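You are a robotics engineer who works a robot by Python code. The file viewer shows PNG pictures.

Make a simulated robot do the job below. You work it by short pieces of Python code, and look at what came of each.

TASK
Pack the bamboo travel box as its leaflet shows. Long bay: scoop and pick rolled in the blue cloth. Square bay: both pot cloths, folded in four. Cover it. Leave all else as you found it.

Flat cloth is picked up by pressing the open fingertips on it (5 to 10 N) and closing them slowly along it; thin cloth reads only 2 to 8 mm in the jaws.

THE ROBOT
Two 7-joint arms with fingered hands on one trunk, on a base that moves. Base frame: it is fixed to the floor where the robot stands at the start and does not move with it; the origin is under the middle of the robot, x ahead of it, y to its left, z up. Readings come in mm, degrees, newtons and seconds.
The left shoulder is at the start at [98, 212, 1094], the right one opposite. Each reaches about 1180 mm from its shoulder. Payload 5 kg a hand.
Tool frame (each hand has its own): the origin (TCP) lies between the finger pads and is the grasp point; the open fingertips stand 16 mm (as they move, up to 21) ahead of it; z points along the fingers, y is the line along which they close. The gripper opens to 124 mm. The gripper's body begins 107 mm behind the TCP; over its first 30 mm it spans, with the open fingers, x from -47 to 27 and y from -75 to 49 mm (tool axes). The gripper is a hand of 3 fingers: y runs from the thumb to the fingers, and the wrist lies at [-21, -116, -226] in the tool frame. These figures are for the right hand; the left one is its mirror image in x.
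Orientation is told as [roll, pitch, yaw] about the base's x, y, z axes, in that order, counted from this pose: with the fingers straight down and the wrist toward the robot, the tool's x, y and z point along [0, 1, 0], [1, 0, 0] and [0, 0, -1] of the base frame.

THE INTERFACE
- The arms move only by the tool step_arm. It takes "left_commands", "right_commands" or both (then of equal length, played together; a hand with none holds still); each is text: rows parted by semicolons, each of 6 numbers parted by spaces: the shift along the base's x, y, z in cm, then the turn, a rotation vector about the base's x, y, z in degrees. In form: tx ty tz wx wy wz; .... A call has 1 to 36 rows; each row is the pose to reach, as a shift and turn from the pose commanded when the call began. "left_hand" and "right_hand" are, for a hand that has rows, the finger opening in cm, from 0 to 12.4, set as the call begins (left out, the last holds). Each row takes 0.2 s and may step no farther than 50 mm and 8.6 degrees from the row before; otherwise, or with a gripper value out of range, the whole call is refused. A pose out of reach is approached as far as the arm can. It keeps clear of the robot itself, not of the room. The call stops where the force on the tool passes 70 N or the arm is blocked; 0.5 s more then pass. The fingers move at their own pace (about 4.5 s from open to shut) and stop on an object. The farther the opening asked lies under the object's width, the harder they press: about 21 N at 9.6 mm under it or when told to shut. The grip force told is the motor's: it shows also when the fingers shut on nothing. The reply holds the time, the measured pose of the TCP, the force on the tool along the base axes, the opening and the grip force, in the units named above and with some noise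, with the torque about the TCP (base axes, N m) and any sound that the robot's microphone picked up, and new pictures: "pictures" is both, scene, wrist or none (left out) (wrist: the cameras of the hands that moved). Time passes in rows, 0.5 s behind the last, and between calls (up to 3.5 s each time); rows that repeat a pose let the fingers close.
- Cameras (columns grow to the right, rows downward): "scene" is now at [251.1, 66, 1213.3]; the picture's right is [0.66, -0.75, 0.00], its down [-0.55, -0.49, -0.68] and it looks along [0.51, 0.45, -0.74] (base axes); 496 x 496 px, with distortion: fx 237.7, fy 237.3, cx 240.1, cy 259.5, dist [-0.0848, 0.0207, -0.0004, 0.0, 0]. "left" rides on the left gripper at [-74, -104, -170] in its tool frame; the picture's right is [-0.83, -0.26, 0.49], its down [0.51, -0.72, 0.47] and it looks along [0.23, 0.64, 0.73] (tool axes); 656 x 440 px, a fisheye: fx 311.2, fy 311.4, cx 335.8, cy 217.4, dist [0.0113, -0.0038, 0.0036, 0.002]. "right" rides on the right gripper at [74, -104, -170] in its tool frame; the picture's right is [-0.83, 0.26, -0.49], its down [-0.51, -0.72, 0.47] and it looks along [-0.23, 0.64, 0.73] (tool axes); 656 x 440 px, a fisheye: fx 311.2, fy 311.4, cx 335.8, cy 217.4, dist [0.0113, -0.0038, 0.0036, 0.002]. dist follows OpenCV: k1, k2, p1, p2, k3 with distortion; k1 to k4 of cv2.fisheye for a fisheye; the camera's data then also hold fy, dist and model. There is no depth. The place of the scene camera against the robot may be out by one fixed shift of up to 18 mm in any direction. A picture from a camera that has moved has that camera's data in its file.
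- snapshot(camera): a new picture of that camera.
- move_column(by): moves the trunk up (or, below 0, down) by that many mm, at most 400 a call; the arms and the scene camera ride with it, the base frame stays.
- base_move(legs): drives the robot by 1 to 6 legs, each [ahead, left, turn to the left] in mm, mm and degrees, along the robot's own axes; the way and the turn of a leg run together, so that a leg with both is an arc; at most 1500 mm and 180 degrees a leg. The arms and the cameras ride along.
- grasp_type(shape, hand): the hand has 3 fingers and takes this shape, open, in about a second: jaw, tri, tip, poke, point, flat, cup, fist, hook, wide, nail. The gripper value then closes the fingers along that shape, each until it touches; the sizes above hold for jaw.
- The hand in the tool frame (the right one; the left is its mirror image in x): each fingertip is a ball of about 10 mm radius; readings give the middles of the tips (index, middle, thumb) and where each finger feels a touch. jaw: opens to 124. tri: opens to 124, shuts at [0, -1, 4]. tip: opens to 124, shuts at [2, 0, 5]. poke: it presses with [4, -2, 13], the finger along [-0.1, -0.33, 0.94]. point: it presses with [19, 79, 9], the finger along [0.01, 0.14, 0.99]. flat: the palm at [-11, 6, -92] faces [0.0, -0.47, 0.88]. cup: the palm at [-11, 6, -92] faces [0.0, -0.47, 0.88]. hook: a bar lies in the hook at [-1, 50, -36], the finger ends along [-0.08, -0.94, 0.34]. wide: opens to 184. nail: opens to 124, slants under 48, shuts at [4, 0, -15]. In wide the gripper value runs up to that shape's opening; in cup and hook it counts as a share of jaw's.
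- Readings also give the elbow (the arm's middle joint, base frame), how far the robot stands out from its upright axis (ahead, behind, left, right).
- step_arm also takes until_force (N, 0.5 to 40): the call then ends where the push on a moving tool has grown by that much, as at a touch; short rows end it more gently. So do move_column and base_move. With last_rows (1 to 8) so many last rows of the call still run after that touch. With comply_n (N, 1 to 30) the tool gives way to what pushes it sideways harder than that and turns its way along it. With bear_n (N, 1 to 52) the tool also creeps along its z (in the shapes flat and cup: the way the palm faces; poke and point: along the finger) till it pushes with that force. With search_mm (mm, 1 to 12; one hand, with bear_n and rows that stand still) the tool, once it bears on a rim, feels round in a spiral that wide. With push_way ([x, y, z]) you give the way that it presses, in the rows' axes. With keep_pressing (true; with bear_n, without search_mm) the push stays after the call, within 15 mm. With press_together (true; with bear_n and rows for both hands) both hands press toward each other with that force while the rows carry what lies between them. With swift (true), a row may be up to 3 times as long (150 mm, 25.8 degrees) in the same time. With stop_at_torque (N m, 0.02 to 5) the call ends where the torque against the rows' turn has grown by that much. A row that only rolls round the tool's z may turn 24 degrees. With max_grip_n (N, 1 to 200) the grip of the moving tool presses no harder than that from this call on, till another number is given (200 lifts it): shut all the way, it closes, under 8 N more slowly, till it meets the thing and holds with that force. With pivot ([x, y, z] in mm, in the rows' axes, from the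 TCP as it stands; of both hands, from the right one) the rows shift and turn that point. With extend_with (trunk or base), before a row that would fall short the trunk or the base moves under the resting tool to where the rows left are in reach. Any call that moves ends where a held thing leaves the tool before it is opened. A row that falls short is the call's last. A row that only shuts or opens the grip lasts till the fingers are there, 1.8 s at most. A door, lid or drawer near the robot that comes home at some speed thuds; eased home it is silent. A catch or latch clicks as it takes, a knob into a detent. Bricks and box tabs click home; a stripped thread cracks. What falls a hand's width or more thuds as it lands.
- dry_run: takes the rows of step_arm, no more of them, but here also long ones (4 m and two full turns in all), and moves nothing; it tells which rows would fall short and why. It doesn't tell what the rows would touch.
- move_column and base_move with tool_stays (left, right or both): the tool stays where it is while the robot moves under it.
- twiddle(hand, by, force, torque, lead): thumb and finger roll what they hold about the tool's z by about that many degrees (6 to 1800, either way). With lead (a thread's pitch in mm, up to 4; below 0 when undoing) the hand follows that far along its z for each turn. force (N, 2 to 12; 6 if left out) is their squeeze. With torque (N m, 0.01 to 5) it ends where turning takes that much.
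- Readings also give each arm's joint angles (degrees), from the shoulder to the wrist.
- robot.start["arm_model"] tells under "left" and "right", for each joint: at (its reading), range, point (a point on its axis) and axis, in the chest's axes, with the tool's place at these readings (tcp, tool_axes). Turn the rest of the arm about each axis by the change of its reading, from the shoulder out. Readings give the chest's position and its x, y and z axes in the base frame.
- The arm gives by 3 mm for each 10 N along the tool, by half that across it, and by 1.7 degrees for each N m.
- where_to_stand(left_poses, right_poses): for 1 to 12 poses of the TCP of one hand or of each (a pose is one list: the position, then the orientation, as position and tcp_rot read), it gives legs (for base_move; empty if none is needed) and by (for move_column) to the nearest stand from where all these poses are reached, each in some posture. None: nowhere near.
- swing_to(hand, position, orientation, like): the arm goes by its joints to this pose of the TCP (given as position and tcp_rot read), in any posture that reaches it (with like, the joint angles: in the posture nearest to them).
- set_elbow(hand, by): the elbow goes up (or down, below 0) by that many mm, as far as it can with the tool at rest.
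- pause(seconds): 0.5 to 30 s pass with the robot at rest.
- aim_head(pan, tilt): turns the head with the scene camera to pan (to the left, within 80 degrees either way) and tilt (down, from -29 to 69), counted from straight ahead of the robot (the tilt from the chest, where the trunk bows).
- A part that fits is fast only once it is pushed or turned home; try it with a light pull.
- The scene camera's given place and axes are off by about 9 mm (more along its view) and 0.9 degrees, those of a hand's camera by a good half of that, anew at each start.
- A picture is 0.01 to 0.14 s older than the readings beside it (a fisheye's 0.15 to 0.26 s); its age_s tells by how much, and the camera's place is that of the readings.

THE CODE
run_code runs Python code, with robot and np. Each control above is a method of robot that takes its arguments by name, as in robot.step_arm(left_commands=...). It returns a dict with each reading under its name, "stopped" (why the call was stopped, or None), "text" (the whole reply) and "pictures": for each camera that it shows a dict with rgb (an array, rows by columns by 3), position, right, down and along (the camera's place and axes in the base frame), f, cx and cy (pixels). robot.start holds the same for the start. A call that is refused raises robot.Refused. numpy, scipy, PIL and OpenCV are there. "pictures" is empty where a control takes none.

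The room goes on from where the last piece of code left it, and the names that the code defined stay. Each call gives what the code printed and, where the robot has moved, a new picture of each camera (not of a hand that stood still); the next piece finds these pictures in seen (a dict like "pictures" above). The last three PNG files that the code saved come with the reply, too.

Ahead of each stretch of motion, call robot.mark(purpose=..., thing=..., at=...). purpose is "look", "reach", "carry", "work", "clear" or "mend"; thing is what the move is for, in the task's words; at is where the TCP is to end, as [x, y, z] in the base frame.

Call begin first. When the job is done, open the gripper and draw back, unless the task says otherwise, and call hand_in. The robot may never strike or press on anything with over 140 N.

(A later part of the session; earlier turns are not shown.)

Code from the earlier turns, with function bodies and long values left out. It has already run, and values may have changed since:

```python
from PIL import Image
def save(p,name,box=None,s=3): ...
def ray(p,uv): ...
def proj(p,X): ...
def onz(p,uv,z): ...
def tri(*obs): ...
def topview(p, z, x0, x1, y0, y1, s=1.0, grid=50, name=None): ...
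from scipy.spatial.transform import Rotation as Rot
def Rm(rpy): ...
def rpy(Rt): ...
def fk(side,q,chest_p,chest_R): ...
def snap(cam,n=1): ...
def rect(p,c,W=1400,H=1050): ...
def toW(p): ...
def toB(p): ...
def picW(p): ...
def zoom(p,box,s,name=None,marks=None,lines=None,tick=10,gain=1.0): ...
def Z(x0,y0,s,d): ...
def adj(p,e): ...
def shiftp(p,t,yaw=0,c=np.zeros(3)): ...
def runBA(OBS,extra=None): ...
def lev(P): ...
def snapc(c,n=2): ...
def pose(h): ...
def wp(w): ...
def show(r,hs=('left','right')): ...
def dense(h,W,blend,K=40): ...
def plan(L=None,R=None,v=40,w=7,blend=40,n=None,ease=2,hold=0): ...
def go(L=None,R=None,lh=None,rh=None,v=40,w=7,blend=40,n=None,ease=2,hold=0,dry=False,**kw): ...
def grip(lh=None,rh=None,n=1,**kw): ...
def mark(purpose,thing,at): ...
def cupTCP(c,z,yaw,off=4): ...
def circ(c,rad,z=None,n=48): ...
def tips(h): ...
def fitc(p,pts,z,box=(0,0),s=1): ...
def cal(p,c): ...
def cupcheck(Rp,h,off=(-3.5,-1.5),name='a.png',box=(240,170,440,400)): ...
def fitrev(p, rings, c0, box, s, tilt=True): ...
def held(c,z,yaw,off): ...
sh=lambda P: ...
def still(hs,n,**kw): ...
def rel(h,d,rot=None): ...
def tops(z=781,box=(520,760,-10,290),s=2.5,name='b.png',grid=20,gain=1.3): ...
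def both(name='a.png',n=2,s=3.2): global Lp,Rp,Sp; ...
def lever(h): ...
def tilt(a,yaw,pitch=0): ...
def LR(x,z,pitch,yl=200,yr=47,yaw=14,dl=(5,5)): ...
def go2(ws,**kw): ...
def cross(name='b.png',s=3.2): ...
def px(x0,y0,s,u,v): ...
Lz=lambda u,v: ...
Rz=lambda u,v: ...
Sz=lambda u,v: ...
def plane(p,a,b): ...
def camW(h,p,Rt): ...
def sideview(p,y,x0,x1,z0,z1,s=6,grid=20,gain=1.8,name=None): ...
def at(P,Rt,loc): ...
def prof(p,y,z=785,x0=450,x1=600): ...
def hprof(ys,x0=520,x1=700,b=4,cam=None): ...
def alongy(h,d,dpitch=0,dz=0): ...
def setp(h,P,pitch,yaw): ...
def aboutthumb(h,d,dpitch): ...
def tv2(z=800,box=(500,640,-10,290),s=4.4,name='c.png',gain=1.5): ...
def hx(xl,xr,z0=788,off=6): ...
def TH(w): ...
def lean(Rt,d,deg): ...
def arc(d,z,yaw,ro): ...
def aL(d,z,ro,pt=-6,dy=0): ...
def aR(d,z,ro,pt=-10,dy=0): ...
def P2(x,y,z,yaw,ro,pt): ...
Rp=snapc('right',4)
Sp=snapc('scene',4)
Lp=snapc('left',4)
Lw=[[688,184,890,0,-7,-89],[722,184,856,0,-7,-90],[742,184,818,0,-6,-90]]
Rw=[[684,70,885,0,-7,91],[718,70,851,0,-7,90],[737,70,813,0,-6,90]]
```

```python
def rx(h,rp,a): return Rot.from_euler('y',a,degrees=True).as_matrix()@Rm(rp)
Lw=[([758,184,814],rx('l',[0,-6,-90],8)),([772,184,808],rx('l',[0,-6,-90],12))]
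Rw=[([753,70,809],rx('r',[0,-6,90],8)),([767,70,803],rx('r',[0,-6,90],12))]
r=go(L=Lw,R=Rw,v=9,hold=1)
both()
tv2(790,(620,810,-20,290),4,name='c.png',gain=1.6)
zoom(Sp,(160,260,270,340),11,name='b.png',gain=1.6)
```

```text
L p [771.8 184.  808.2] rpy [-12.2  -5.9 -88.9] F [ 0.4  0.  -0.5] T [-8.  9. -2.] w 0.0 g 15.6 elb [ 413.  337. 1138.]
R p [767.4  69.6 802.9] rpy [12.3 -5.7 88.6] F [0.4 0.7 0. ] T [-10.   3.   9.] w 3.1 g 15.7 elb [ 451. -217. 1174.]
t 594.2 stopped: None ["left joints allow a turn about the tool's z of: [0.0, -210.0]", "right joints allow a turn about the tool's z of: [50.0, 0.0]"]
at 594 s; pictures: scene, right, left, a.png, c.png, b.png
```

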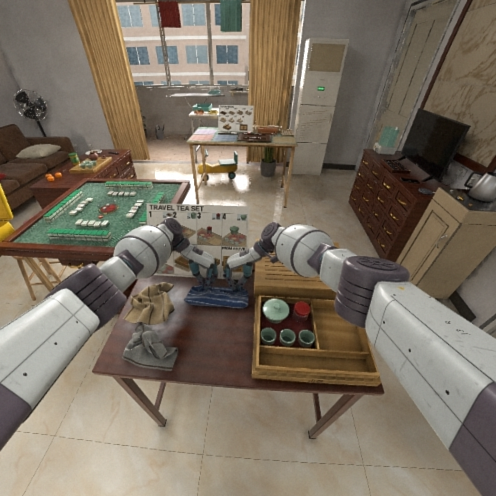

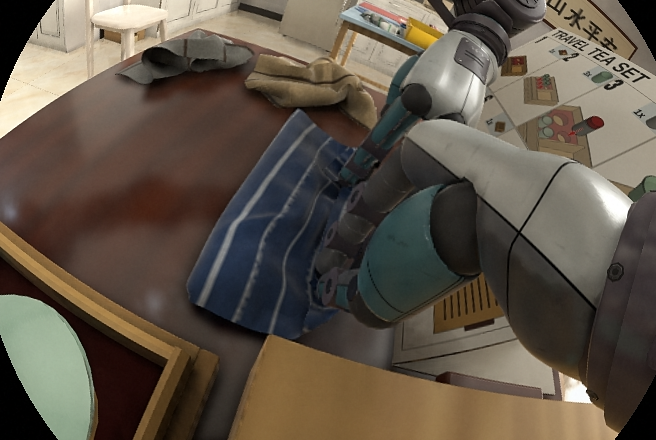

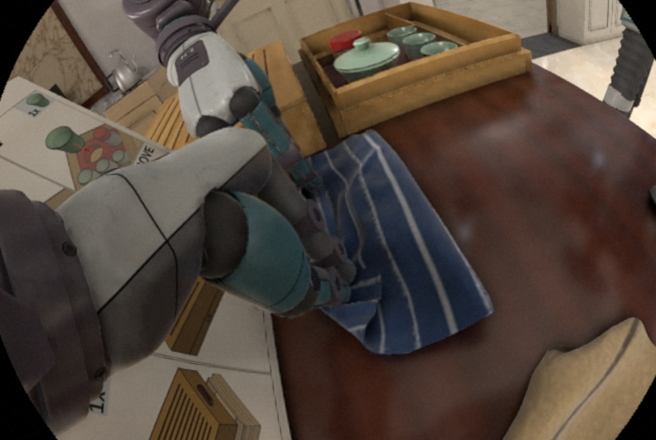

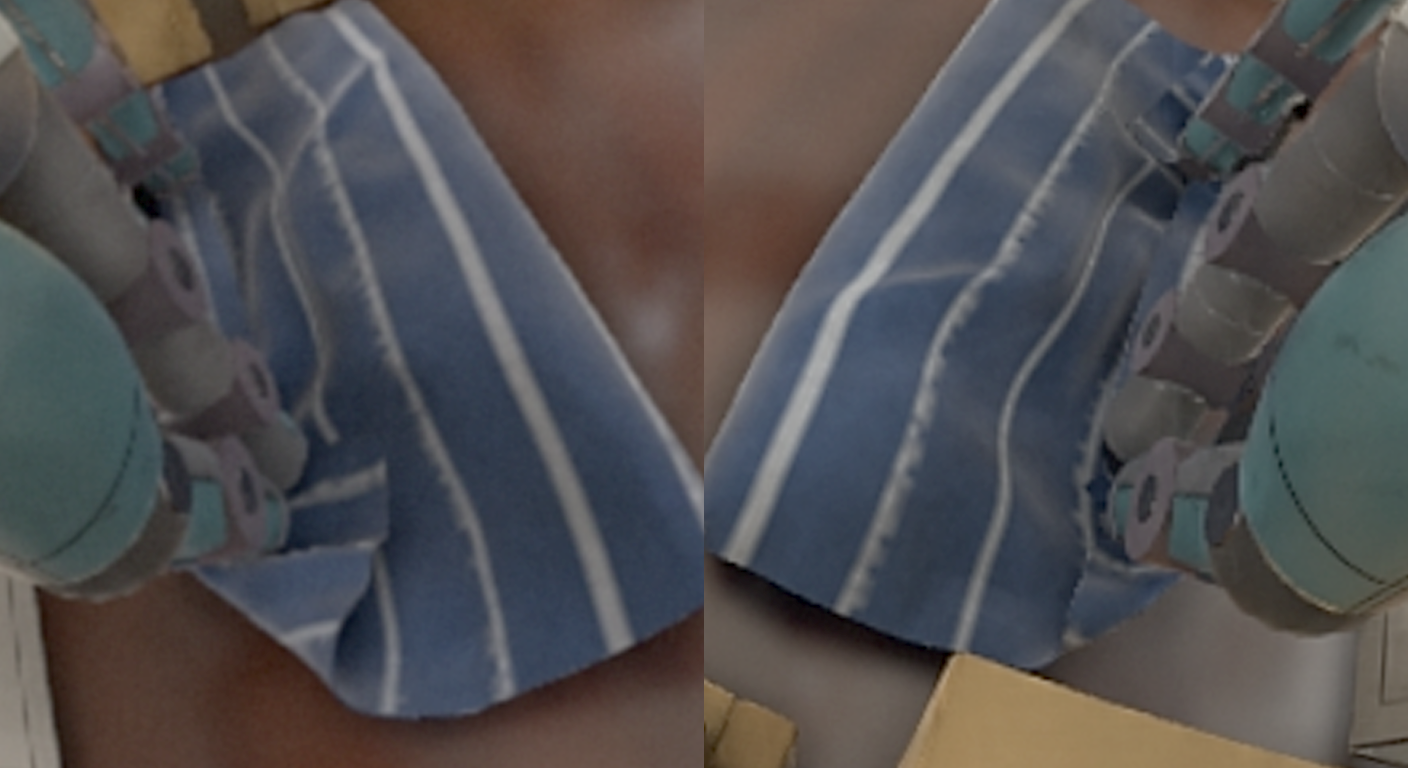

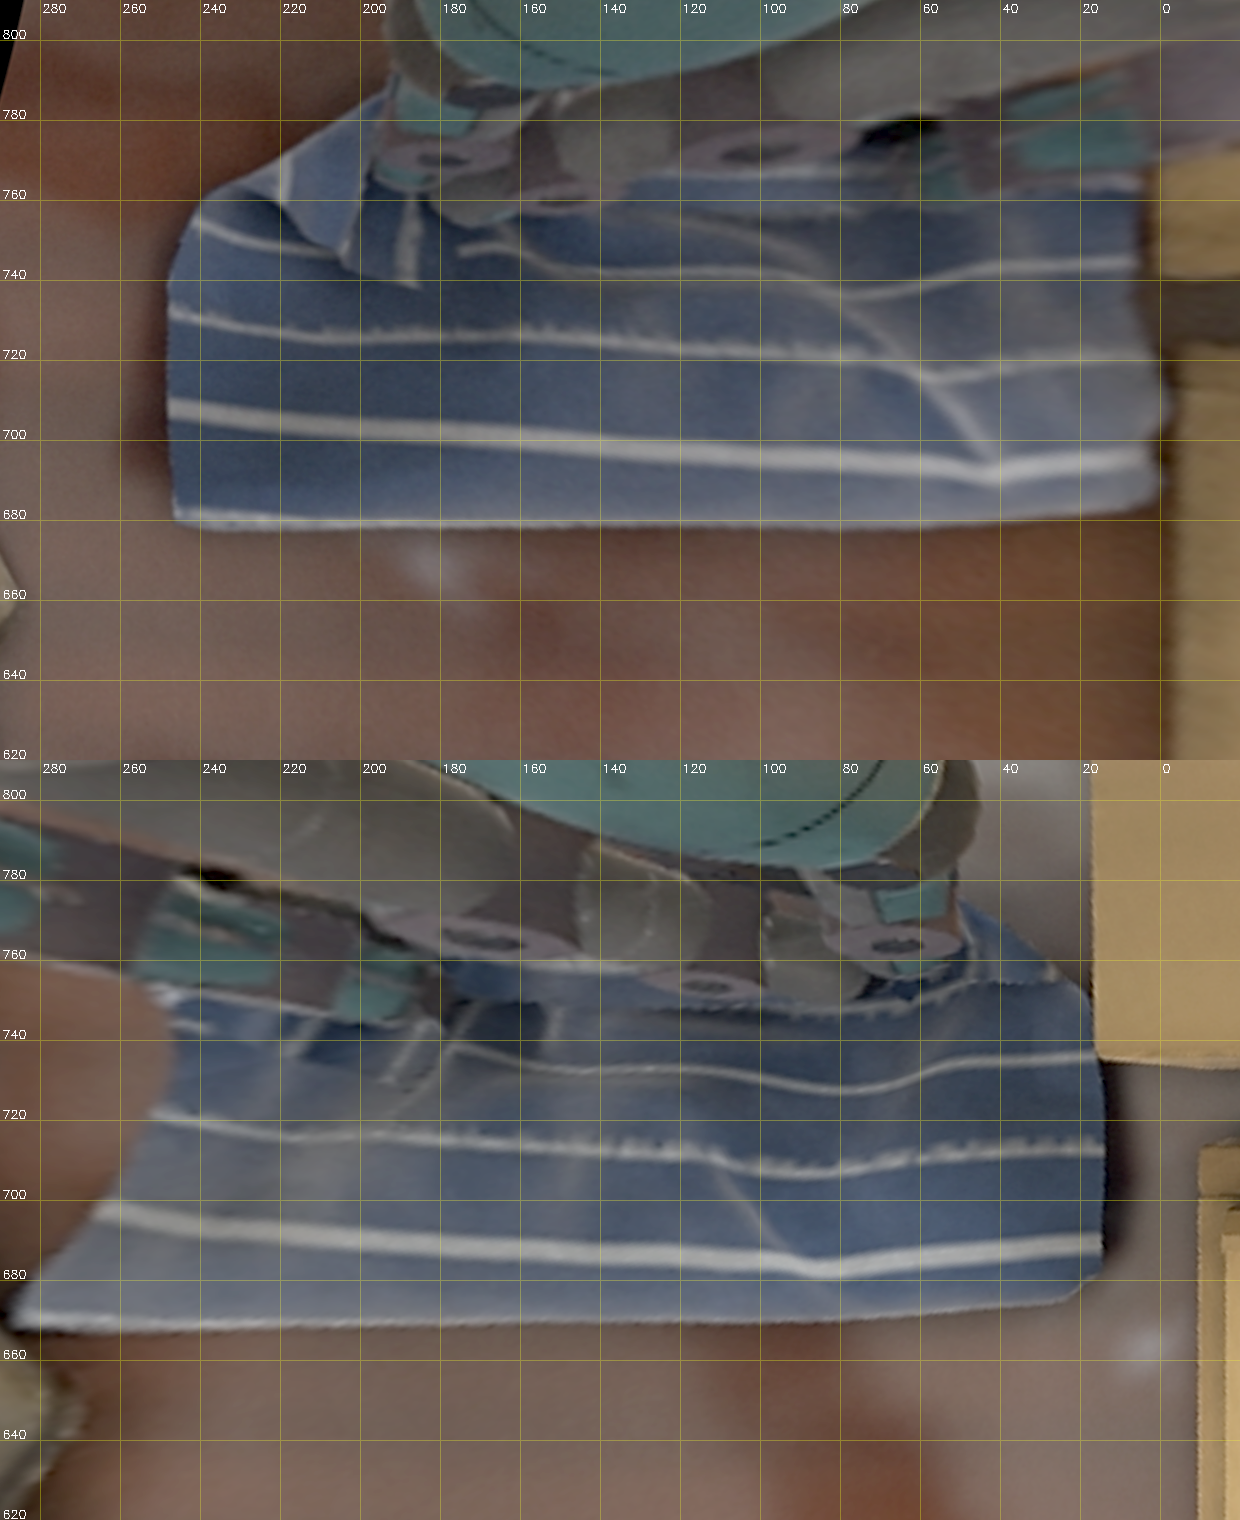

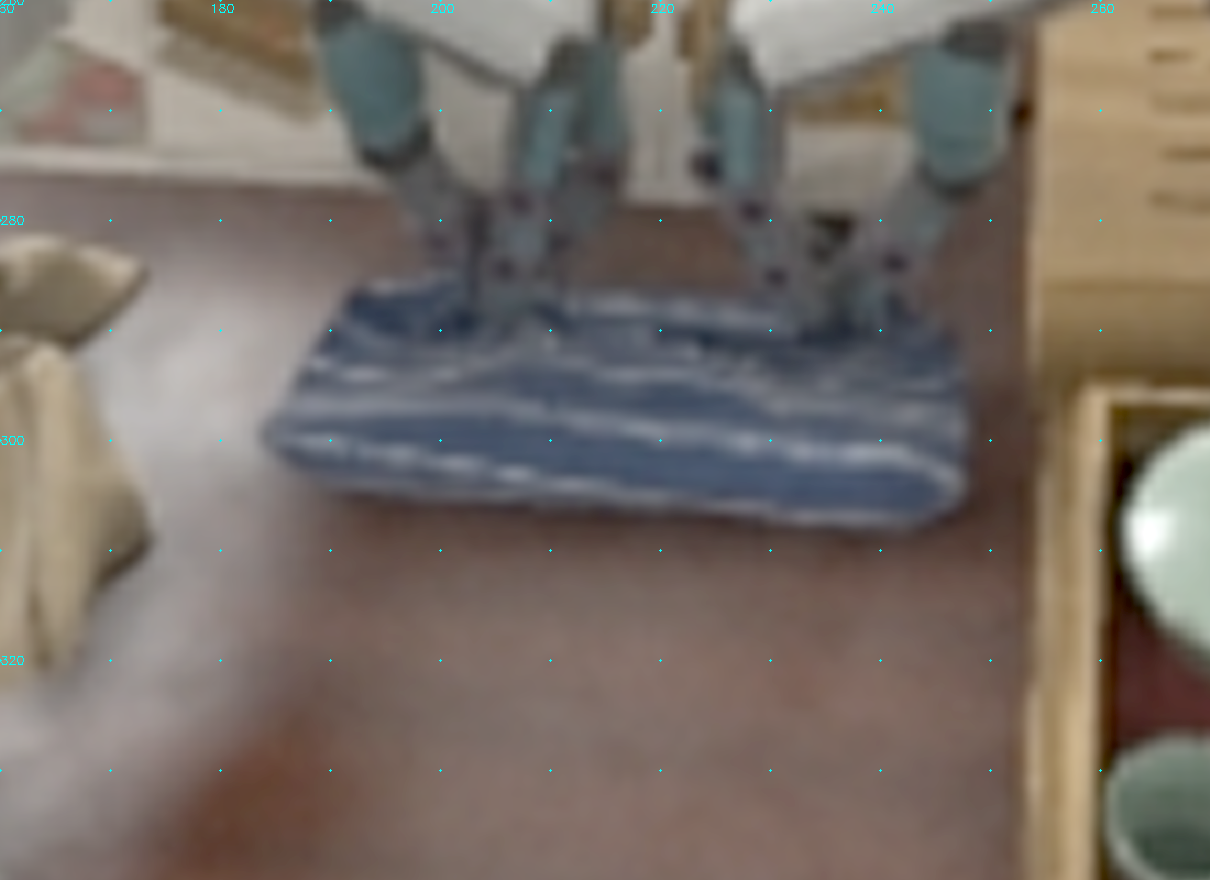

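```python
mark('clear','blue cloth',[700,120,880])
Lw=[([774,192,809],rx('l',[0,-6,-90],9)),([779,198,812],rx('l',[0,-6,-90],4))]
Rw=[([769,69,804],rx('r',[0,-6,90],9)),([774,68,807],rx('r',[0,-6,90],4))]
r=go(L=Lw,R=Rw,n=5,ease=0.5,lh=20,rh=20)
Lw=[[782,204,850,0,-8,-90],[735,290,875,0,-22,-90],[700,350,868,0,-35,-90]]
Rw=[[776,68,850,0,-6,88],[730,90,885,0,0,45],[690,120,880,0,5,5]]
go(L=Lw,R=Rw,v=[16,30,30],w=8,dry=True)
r=go(L=Lw,R=Rw,v=[16,30,30],w=8,hold=1)
both()
Image.fromarray(np.hstack([Lp['rgb'],Rp['rgb']])).resize((1968,660),Image.LANCZOS).save('b.png')
```

```text
L p [779.6 198.7 812.6] rpy [ -4.3  -6.1 -89.8] F [ 0.2  0.4 -0.4] T [-11.   5.   1.] w 20.8 g 0.0 elb [ 387.  378. 1122.]
R p [773.5  68.6 807. ] rpy [ 3.9 -6.2 89.5] F [ 0.6  0.6 -0.2] T [-8. 10. 10.] w 20.6 g 0.0 elb [ 449. -270. 1179.]
t 596.4 stopped: None ["left joints allow a turn about the tool's z of: [20.0, -230.0]", "right joints allow a turn about the tool's z of: [30.0, -20.0]"]
DRY [16, 16] every row is in reach
left fingertips at the last pose, as now bent (base frame): [[1090.0, 629.0, 875.0], [1095.0, 605.0, 875.0], [1126.0, 628.0, 853.0]]
right fingertips at the last pose, as now bent (base frame): [[897.0, 571.0, 873.0], [874.0, 563.0, 873.0], [877.0, 607.0, 878.0]]
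L p [699.9 349.9 868.4] rpy [  0.  -34.7 -89.6] F [0.6 0.2 0.5] T [ 3.  4. -9.] w 20.8 g 0.1 elb [ 300.  483. 1100.]
R p [690.3 119.7 880. ] rpy [-0.1  5.3  5.1] F [0.3 0.4 0. ] T [-8.  6.  0.] w 20.6 g 0.1 elb [ 481. -292. 1305.]
t 600.2 stopped: None ["left joints allow a turn about the tool's z of: [60.0, -270.0]", "right joints allow a turn about the tool's z of: [140.0, -40.0]"]
at 600 s; pictures: scene, right, left, a.png, b.png
```

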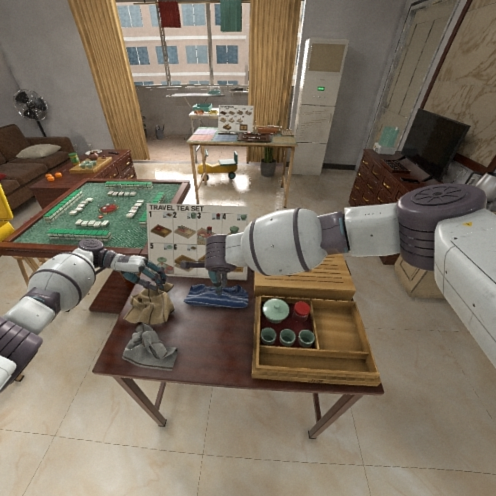

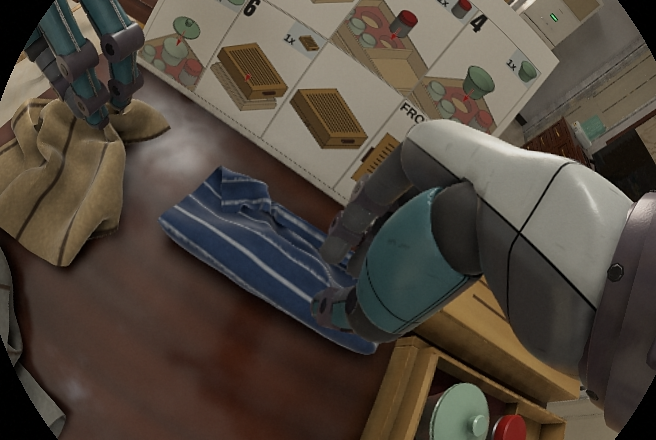

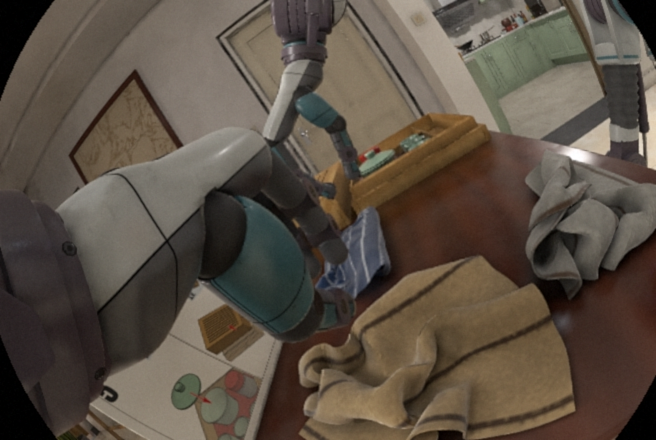

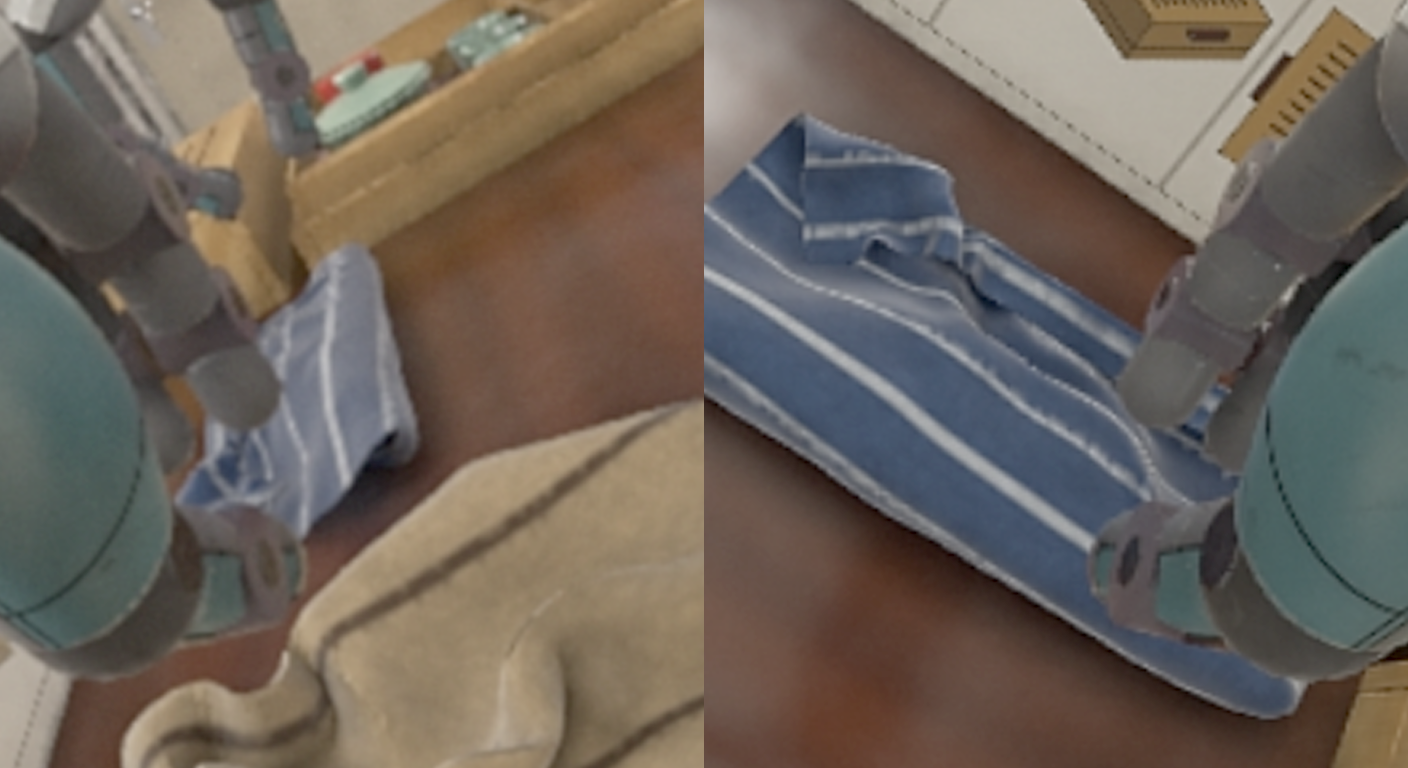

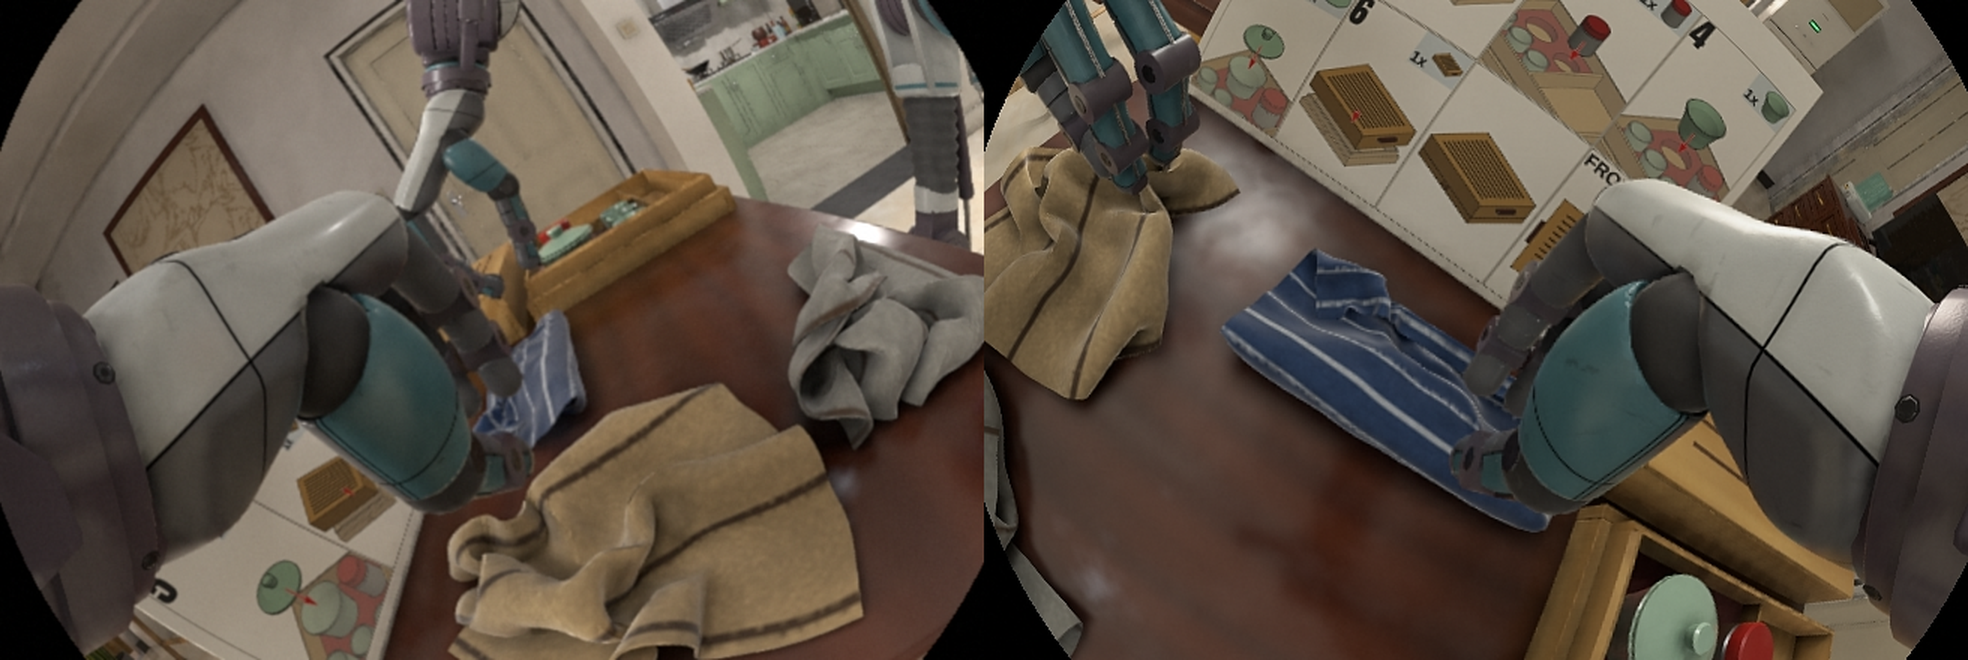

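```python
both(n=6)
zoom(Lp,(315,200,405,310),11,name='a.png',gain=2.2)
tv2(800,(640,810,-20,290),4,name='c.png',gain=1.6)
zoom(Sp,(175,270,260,320),14,name='b.png',gain=1.6)
print(tri((Lp,(381,266)),(Rp,(160,217))), tri((Lp,(370,209)),(Rp,(372,352))))
```

```text
(array([679.6, 258. , 809.6]), array([4.9, 4.9])) (array([688.2,  24.7, 798.4]), array([6.4, 6.4]))
at 600 s; pictures: a.png, c.png, b.png
```

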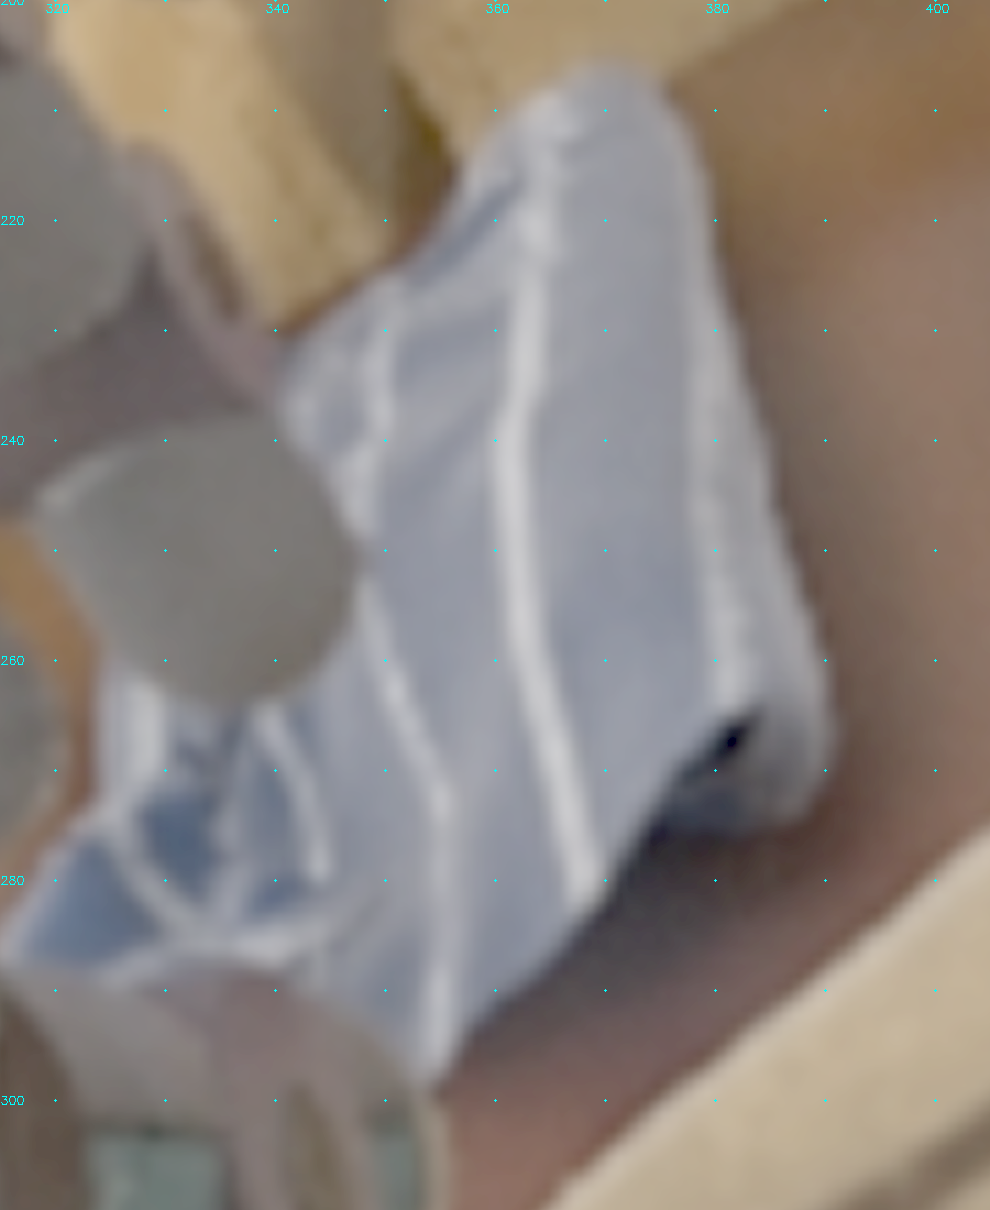

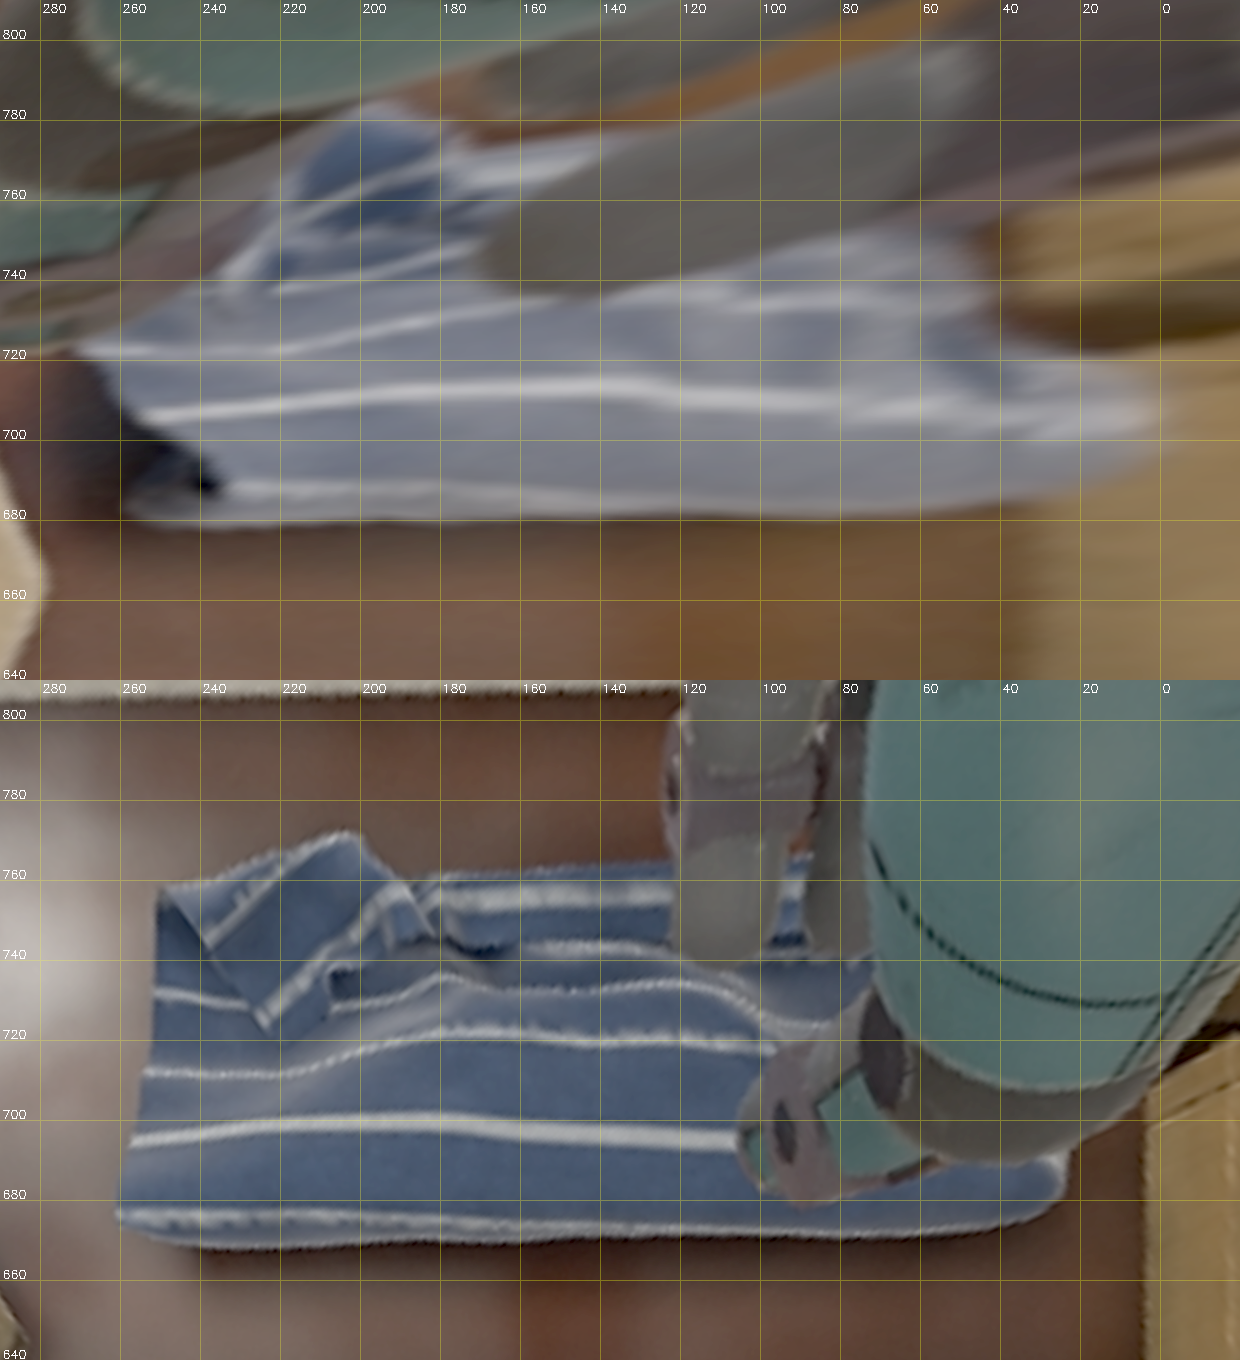

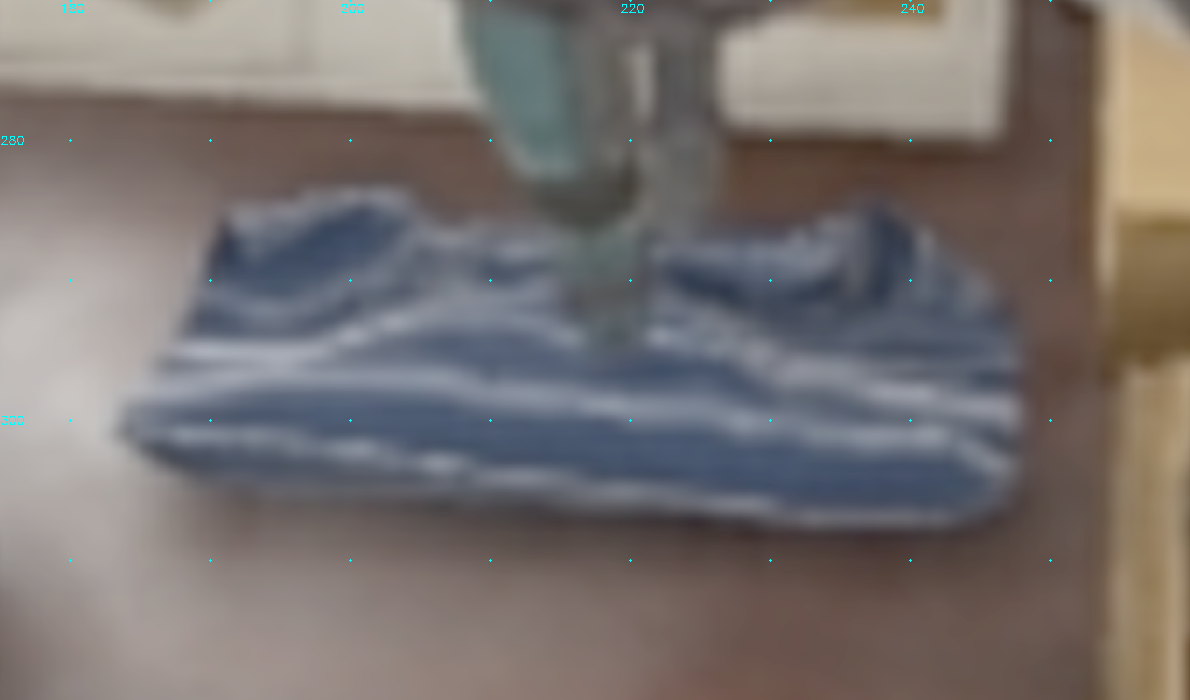

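```python
mark('reach','blue cloth roll',[693,135,797])
r=go(R=[[693,134,845,0,0,1],[693,135,802,0,-1,0]],v=[16,10],rh=49,hold=1,until_force=5)
print(tips('right'))
both()
zoom(Lp,(315,180,405,310),9,name='b.png',gain=2.2)
```

```text
R p [693. 135. 802.] rpy [ 0.2 -1.1 -0.2] F [0.1 0.2 0. ] T [-2. -1.  1.] w 46.9 g 0.1 elb [ 474. -259. 1244.]
t 604.0 stopped: None ["right joints allow a turn about the tool's z of: [120.0, -60.0]"]
[[727.1 142.4 798.3]
 [727.  118.4 797.9]
 [658.  135.2 797.6]]
at 605 s; pictures: scene, right, a.png, b.png
```

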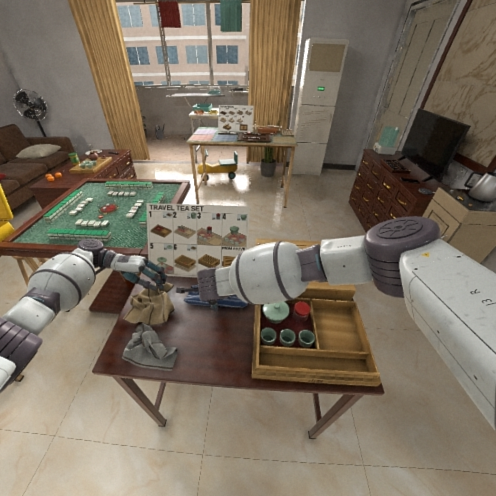

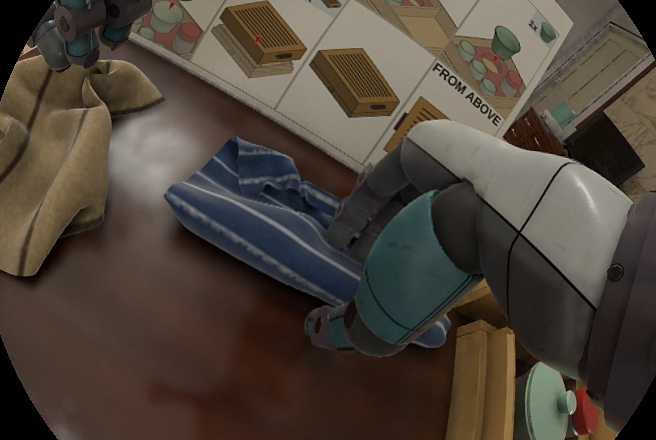

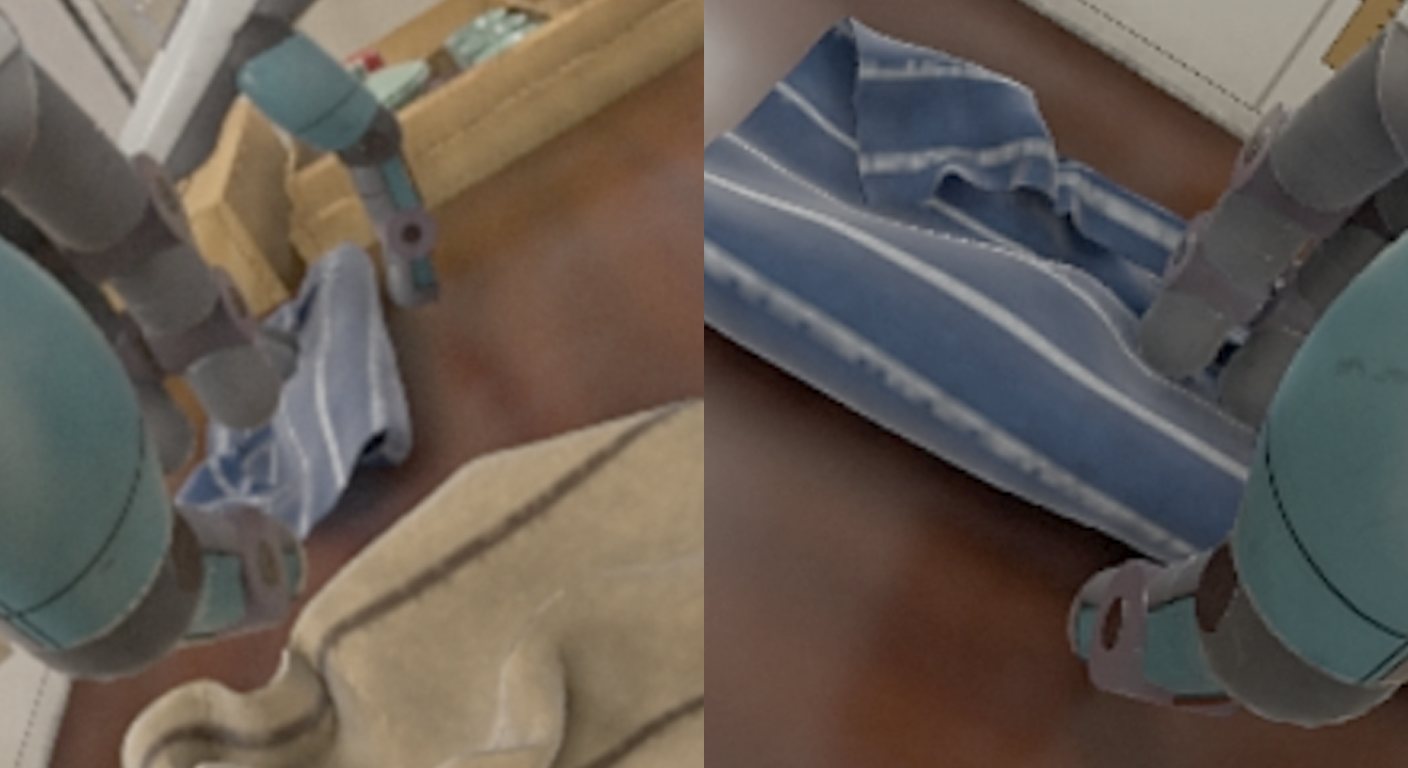

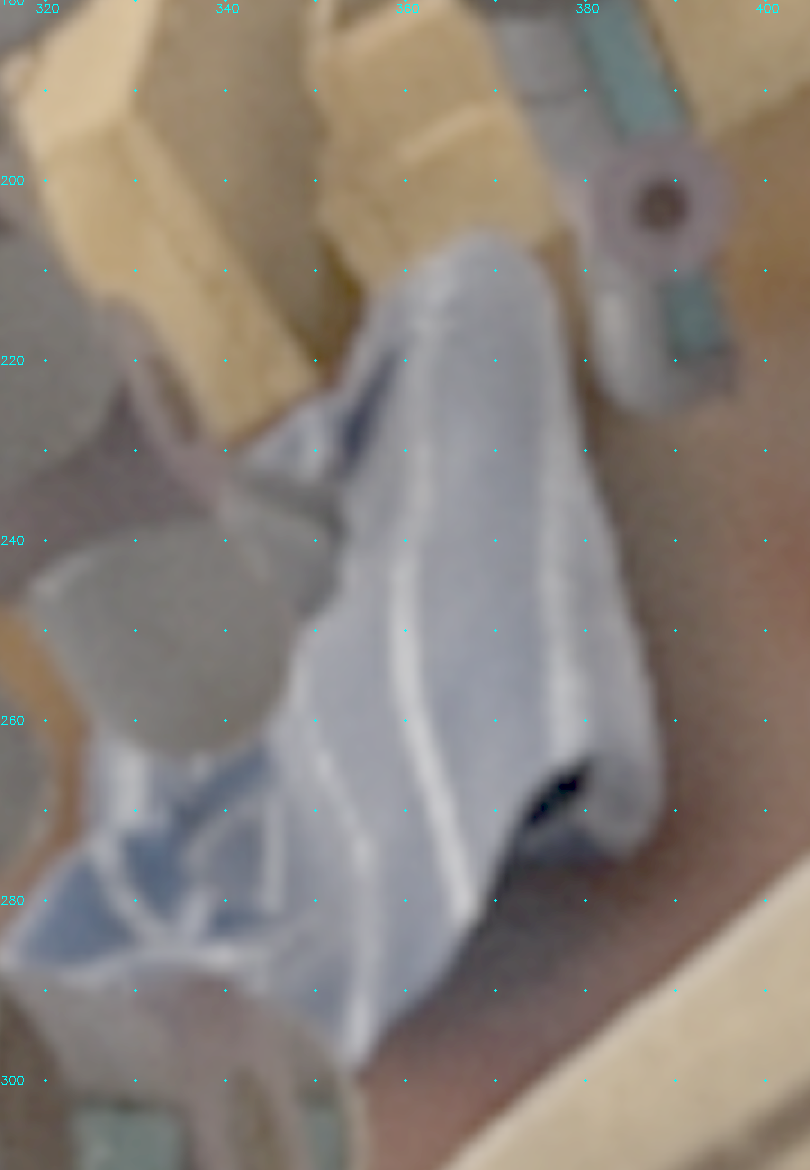

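```python
r=go(R=[[693,135,797,0,0,0]],n=2,ease=0.5)
r=still(['right'],4,bear_n=5)
print(tips('right'))
r=still(['right'],12,bear_n=5,rh=0,max_grip_n=8)
print(tips('right'))
both()
zoom(Lp,(315,180,405,310),9,name='b.png',gain=2.2)
```

```text
R p [693.8 135.2 797. ] rpy [ 0.1 -0.1  0.3] F [0.5 0.3 0.9] T [-7.  6.  1.] w 47.1 g 0.0 elb [ 473. -257. 1242.]
t 609.8 stopped: None ["right joints allow a turn about the tool's z of: [120.0, -60.0]"]
R p [693.5 135.6 795.3] rpy [ 0.1 -0.4  0.3] F [ 0.4 -0.1  4.2] T [ -7. -12.   1.] w 49.0 g 0.0 elb [ 472. -257. 1240.]
t 611.1 stopped: None ["right joints allow a turn about the tool's z of: [120.0, -60.0]"]
[[727.5 143.2 791.2]
 [727.6 119.2 790.8]
 [658.5 135.4 791.4]]
R p [693.4 135.5 795.4] rpy [ 0.2 -0.3  0.2] F [ 0.3 -0.4  5.3] T [-1. -8. -2.] w 17.7 g 7.6 elb [ 472. -258. 1239.]
t 615.9 stopped: None ['right_touch: [[6.9, 6.2, 2.9], -, [-0.4, -13.9, -11.3]]', "right joints allow a turn about the tool's z of: [120.0, -60.0]"]
[[708.8 143.4 790.7]
 [712.8 120.4 791.2]
 [676.  135.6 793. ]]
at 617 s; pictures: scene, right, a.png, b.png
```

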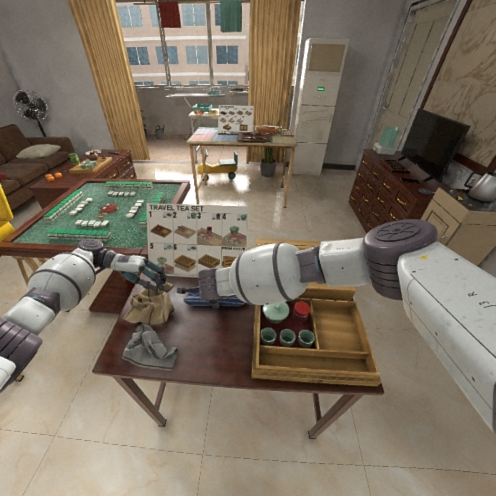

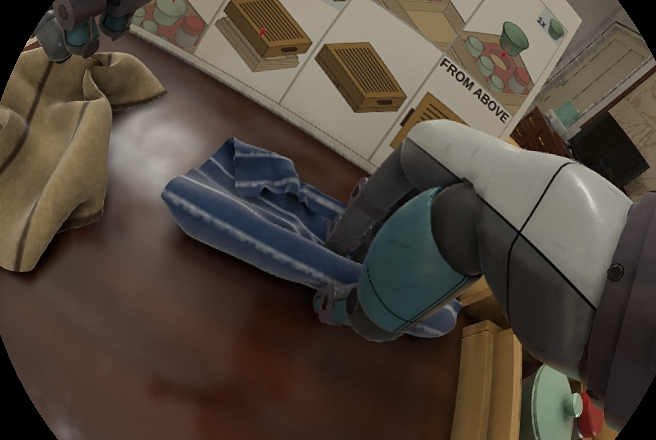

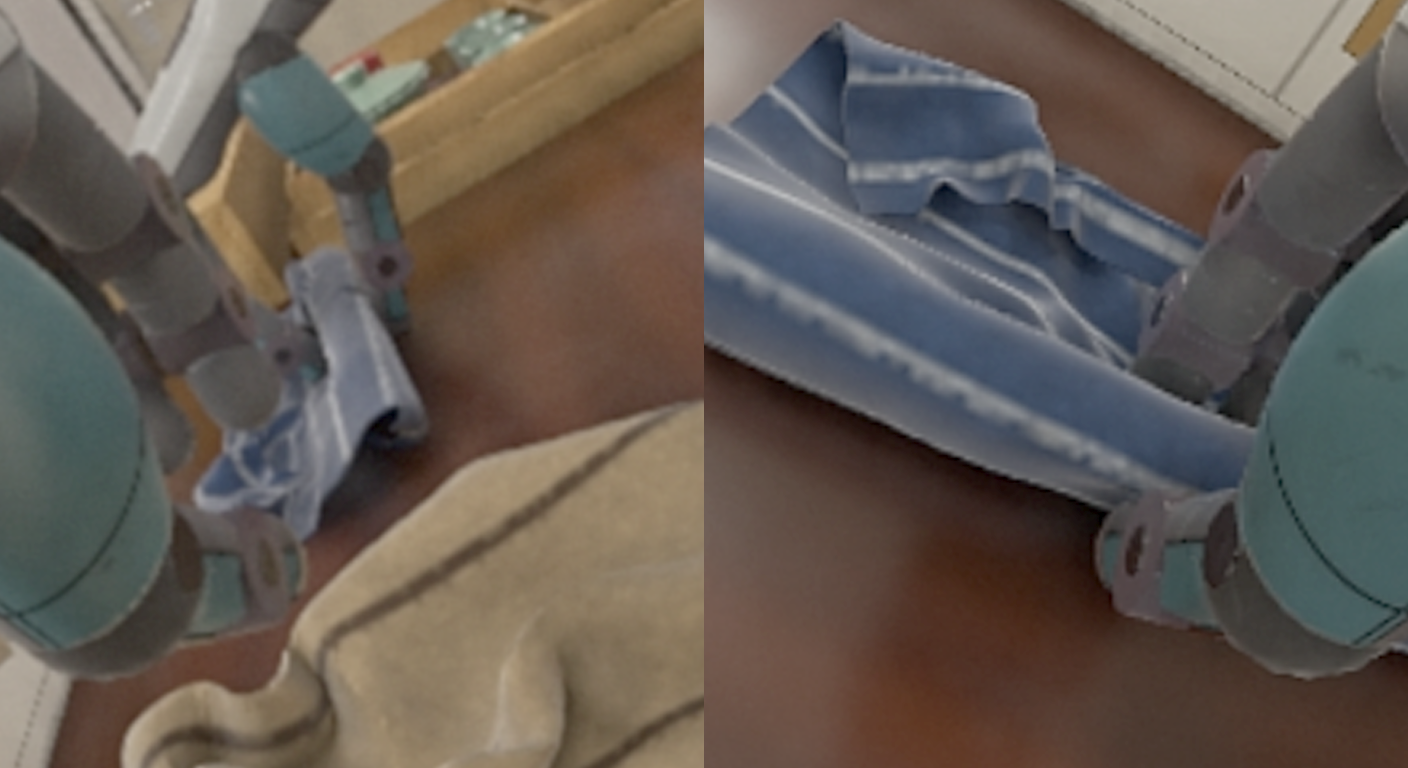

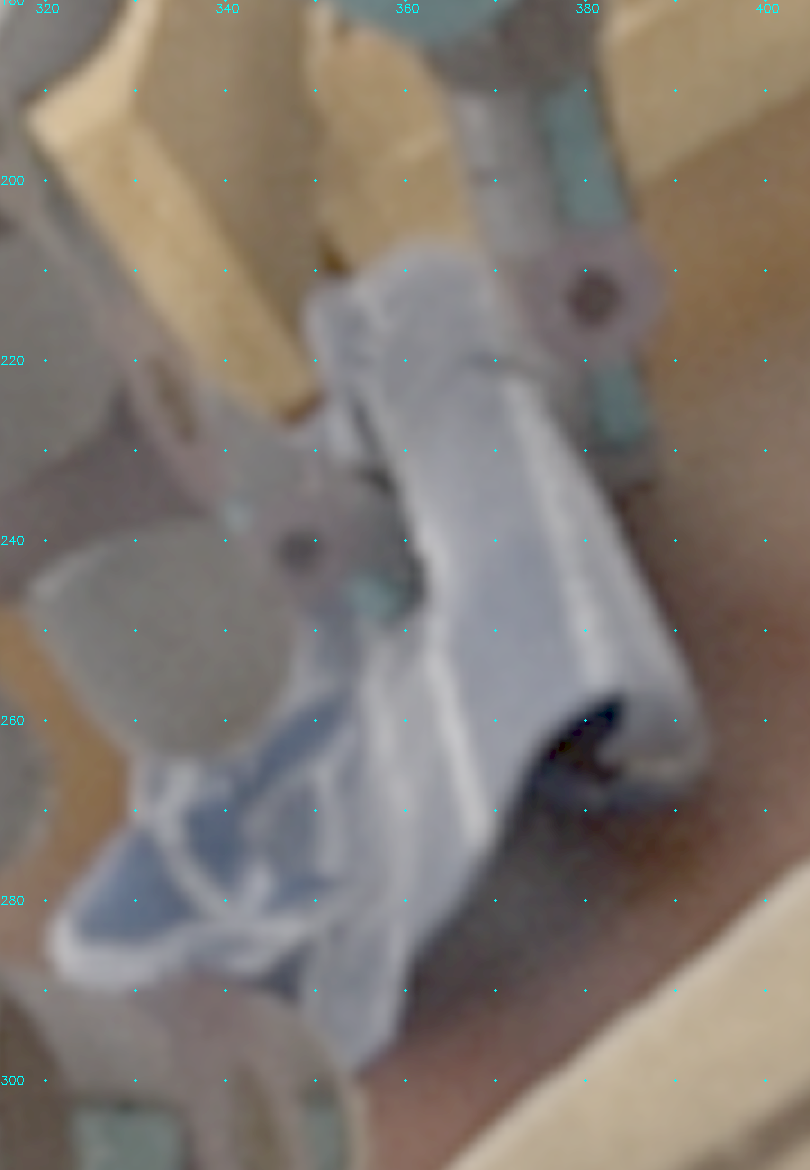

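```python
mark('carry','blue cloth roll',[680,135,850])
r=go(R=[[690,135,815,0,0,2],[680,135,850,0,0,5]],v=8,hold=2,max_grip_n=11)
both(n=4)
zoom(Lp,(315,150,425,310),8,name='b.png',gain=2.2)
zoom(Rp,(130,130,480,400),4,name='a.png',gain=1.6)
zoom(Sp,(165,260,270,330),11,name='c.png',gain=1.6)
```

```text
R p [679.9 133.9 847.2] rpy [-0.4  0.4  4.8] F [ 0.5 -0.  -0.6] T [0. 5. 2.] w 16.2 g 10.9 elb [ 477. -279. 1275.]
t 619.9 stopped: None ['right_touch: [[8.0, 4.5, 2.6], -, [-0.3, -14.0, -13.6]]', "right joints allow a turn about the tool's z of: [120.0, -50.0]"]
at 622 s; pictures: scene, right, b.png, a.png, c.png
```

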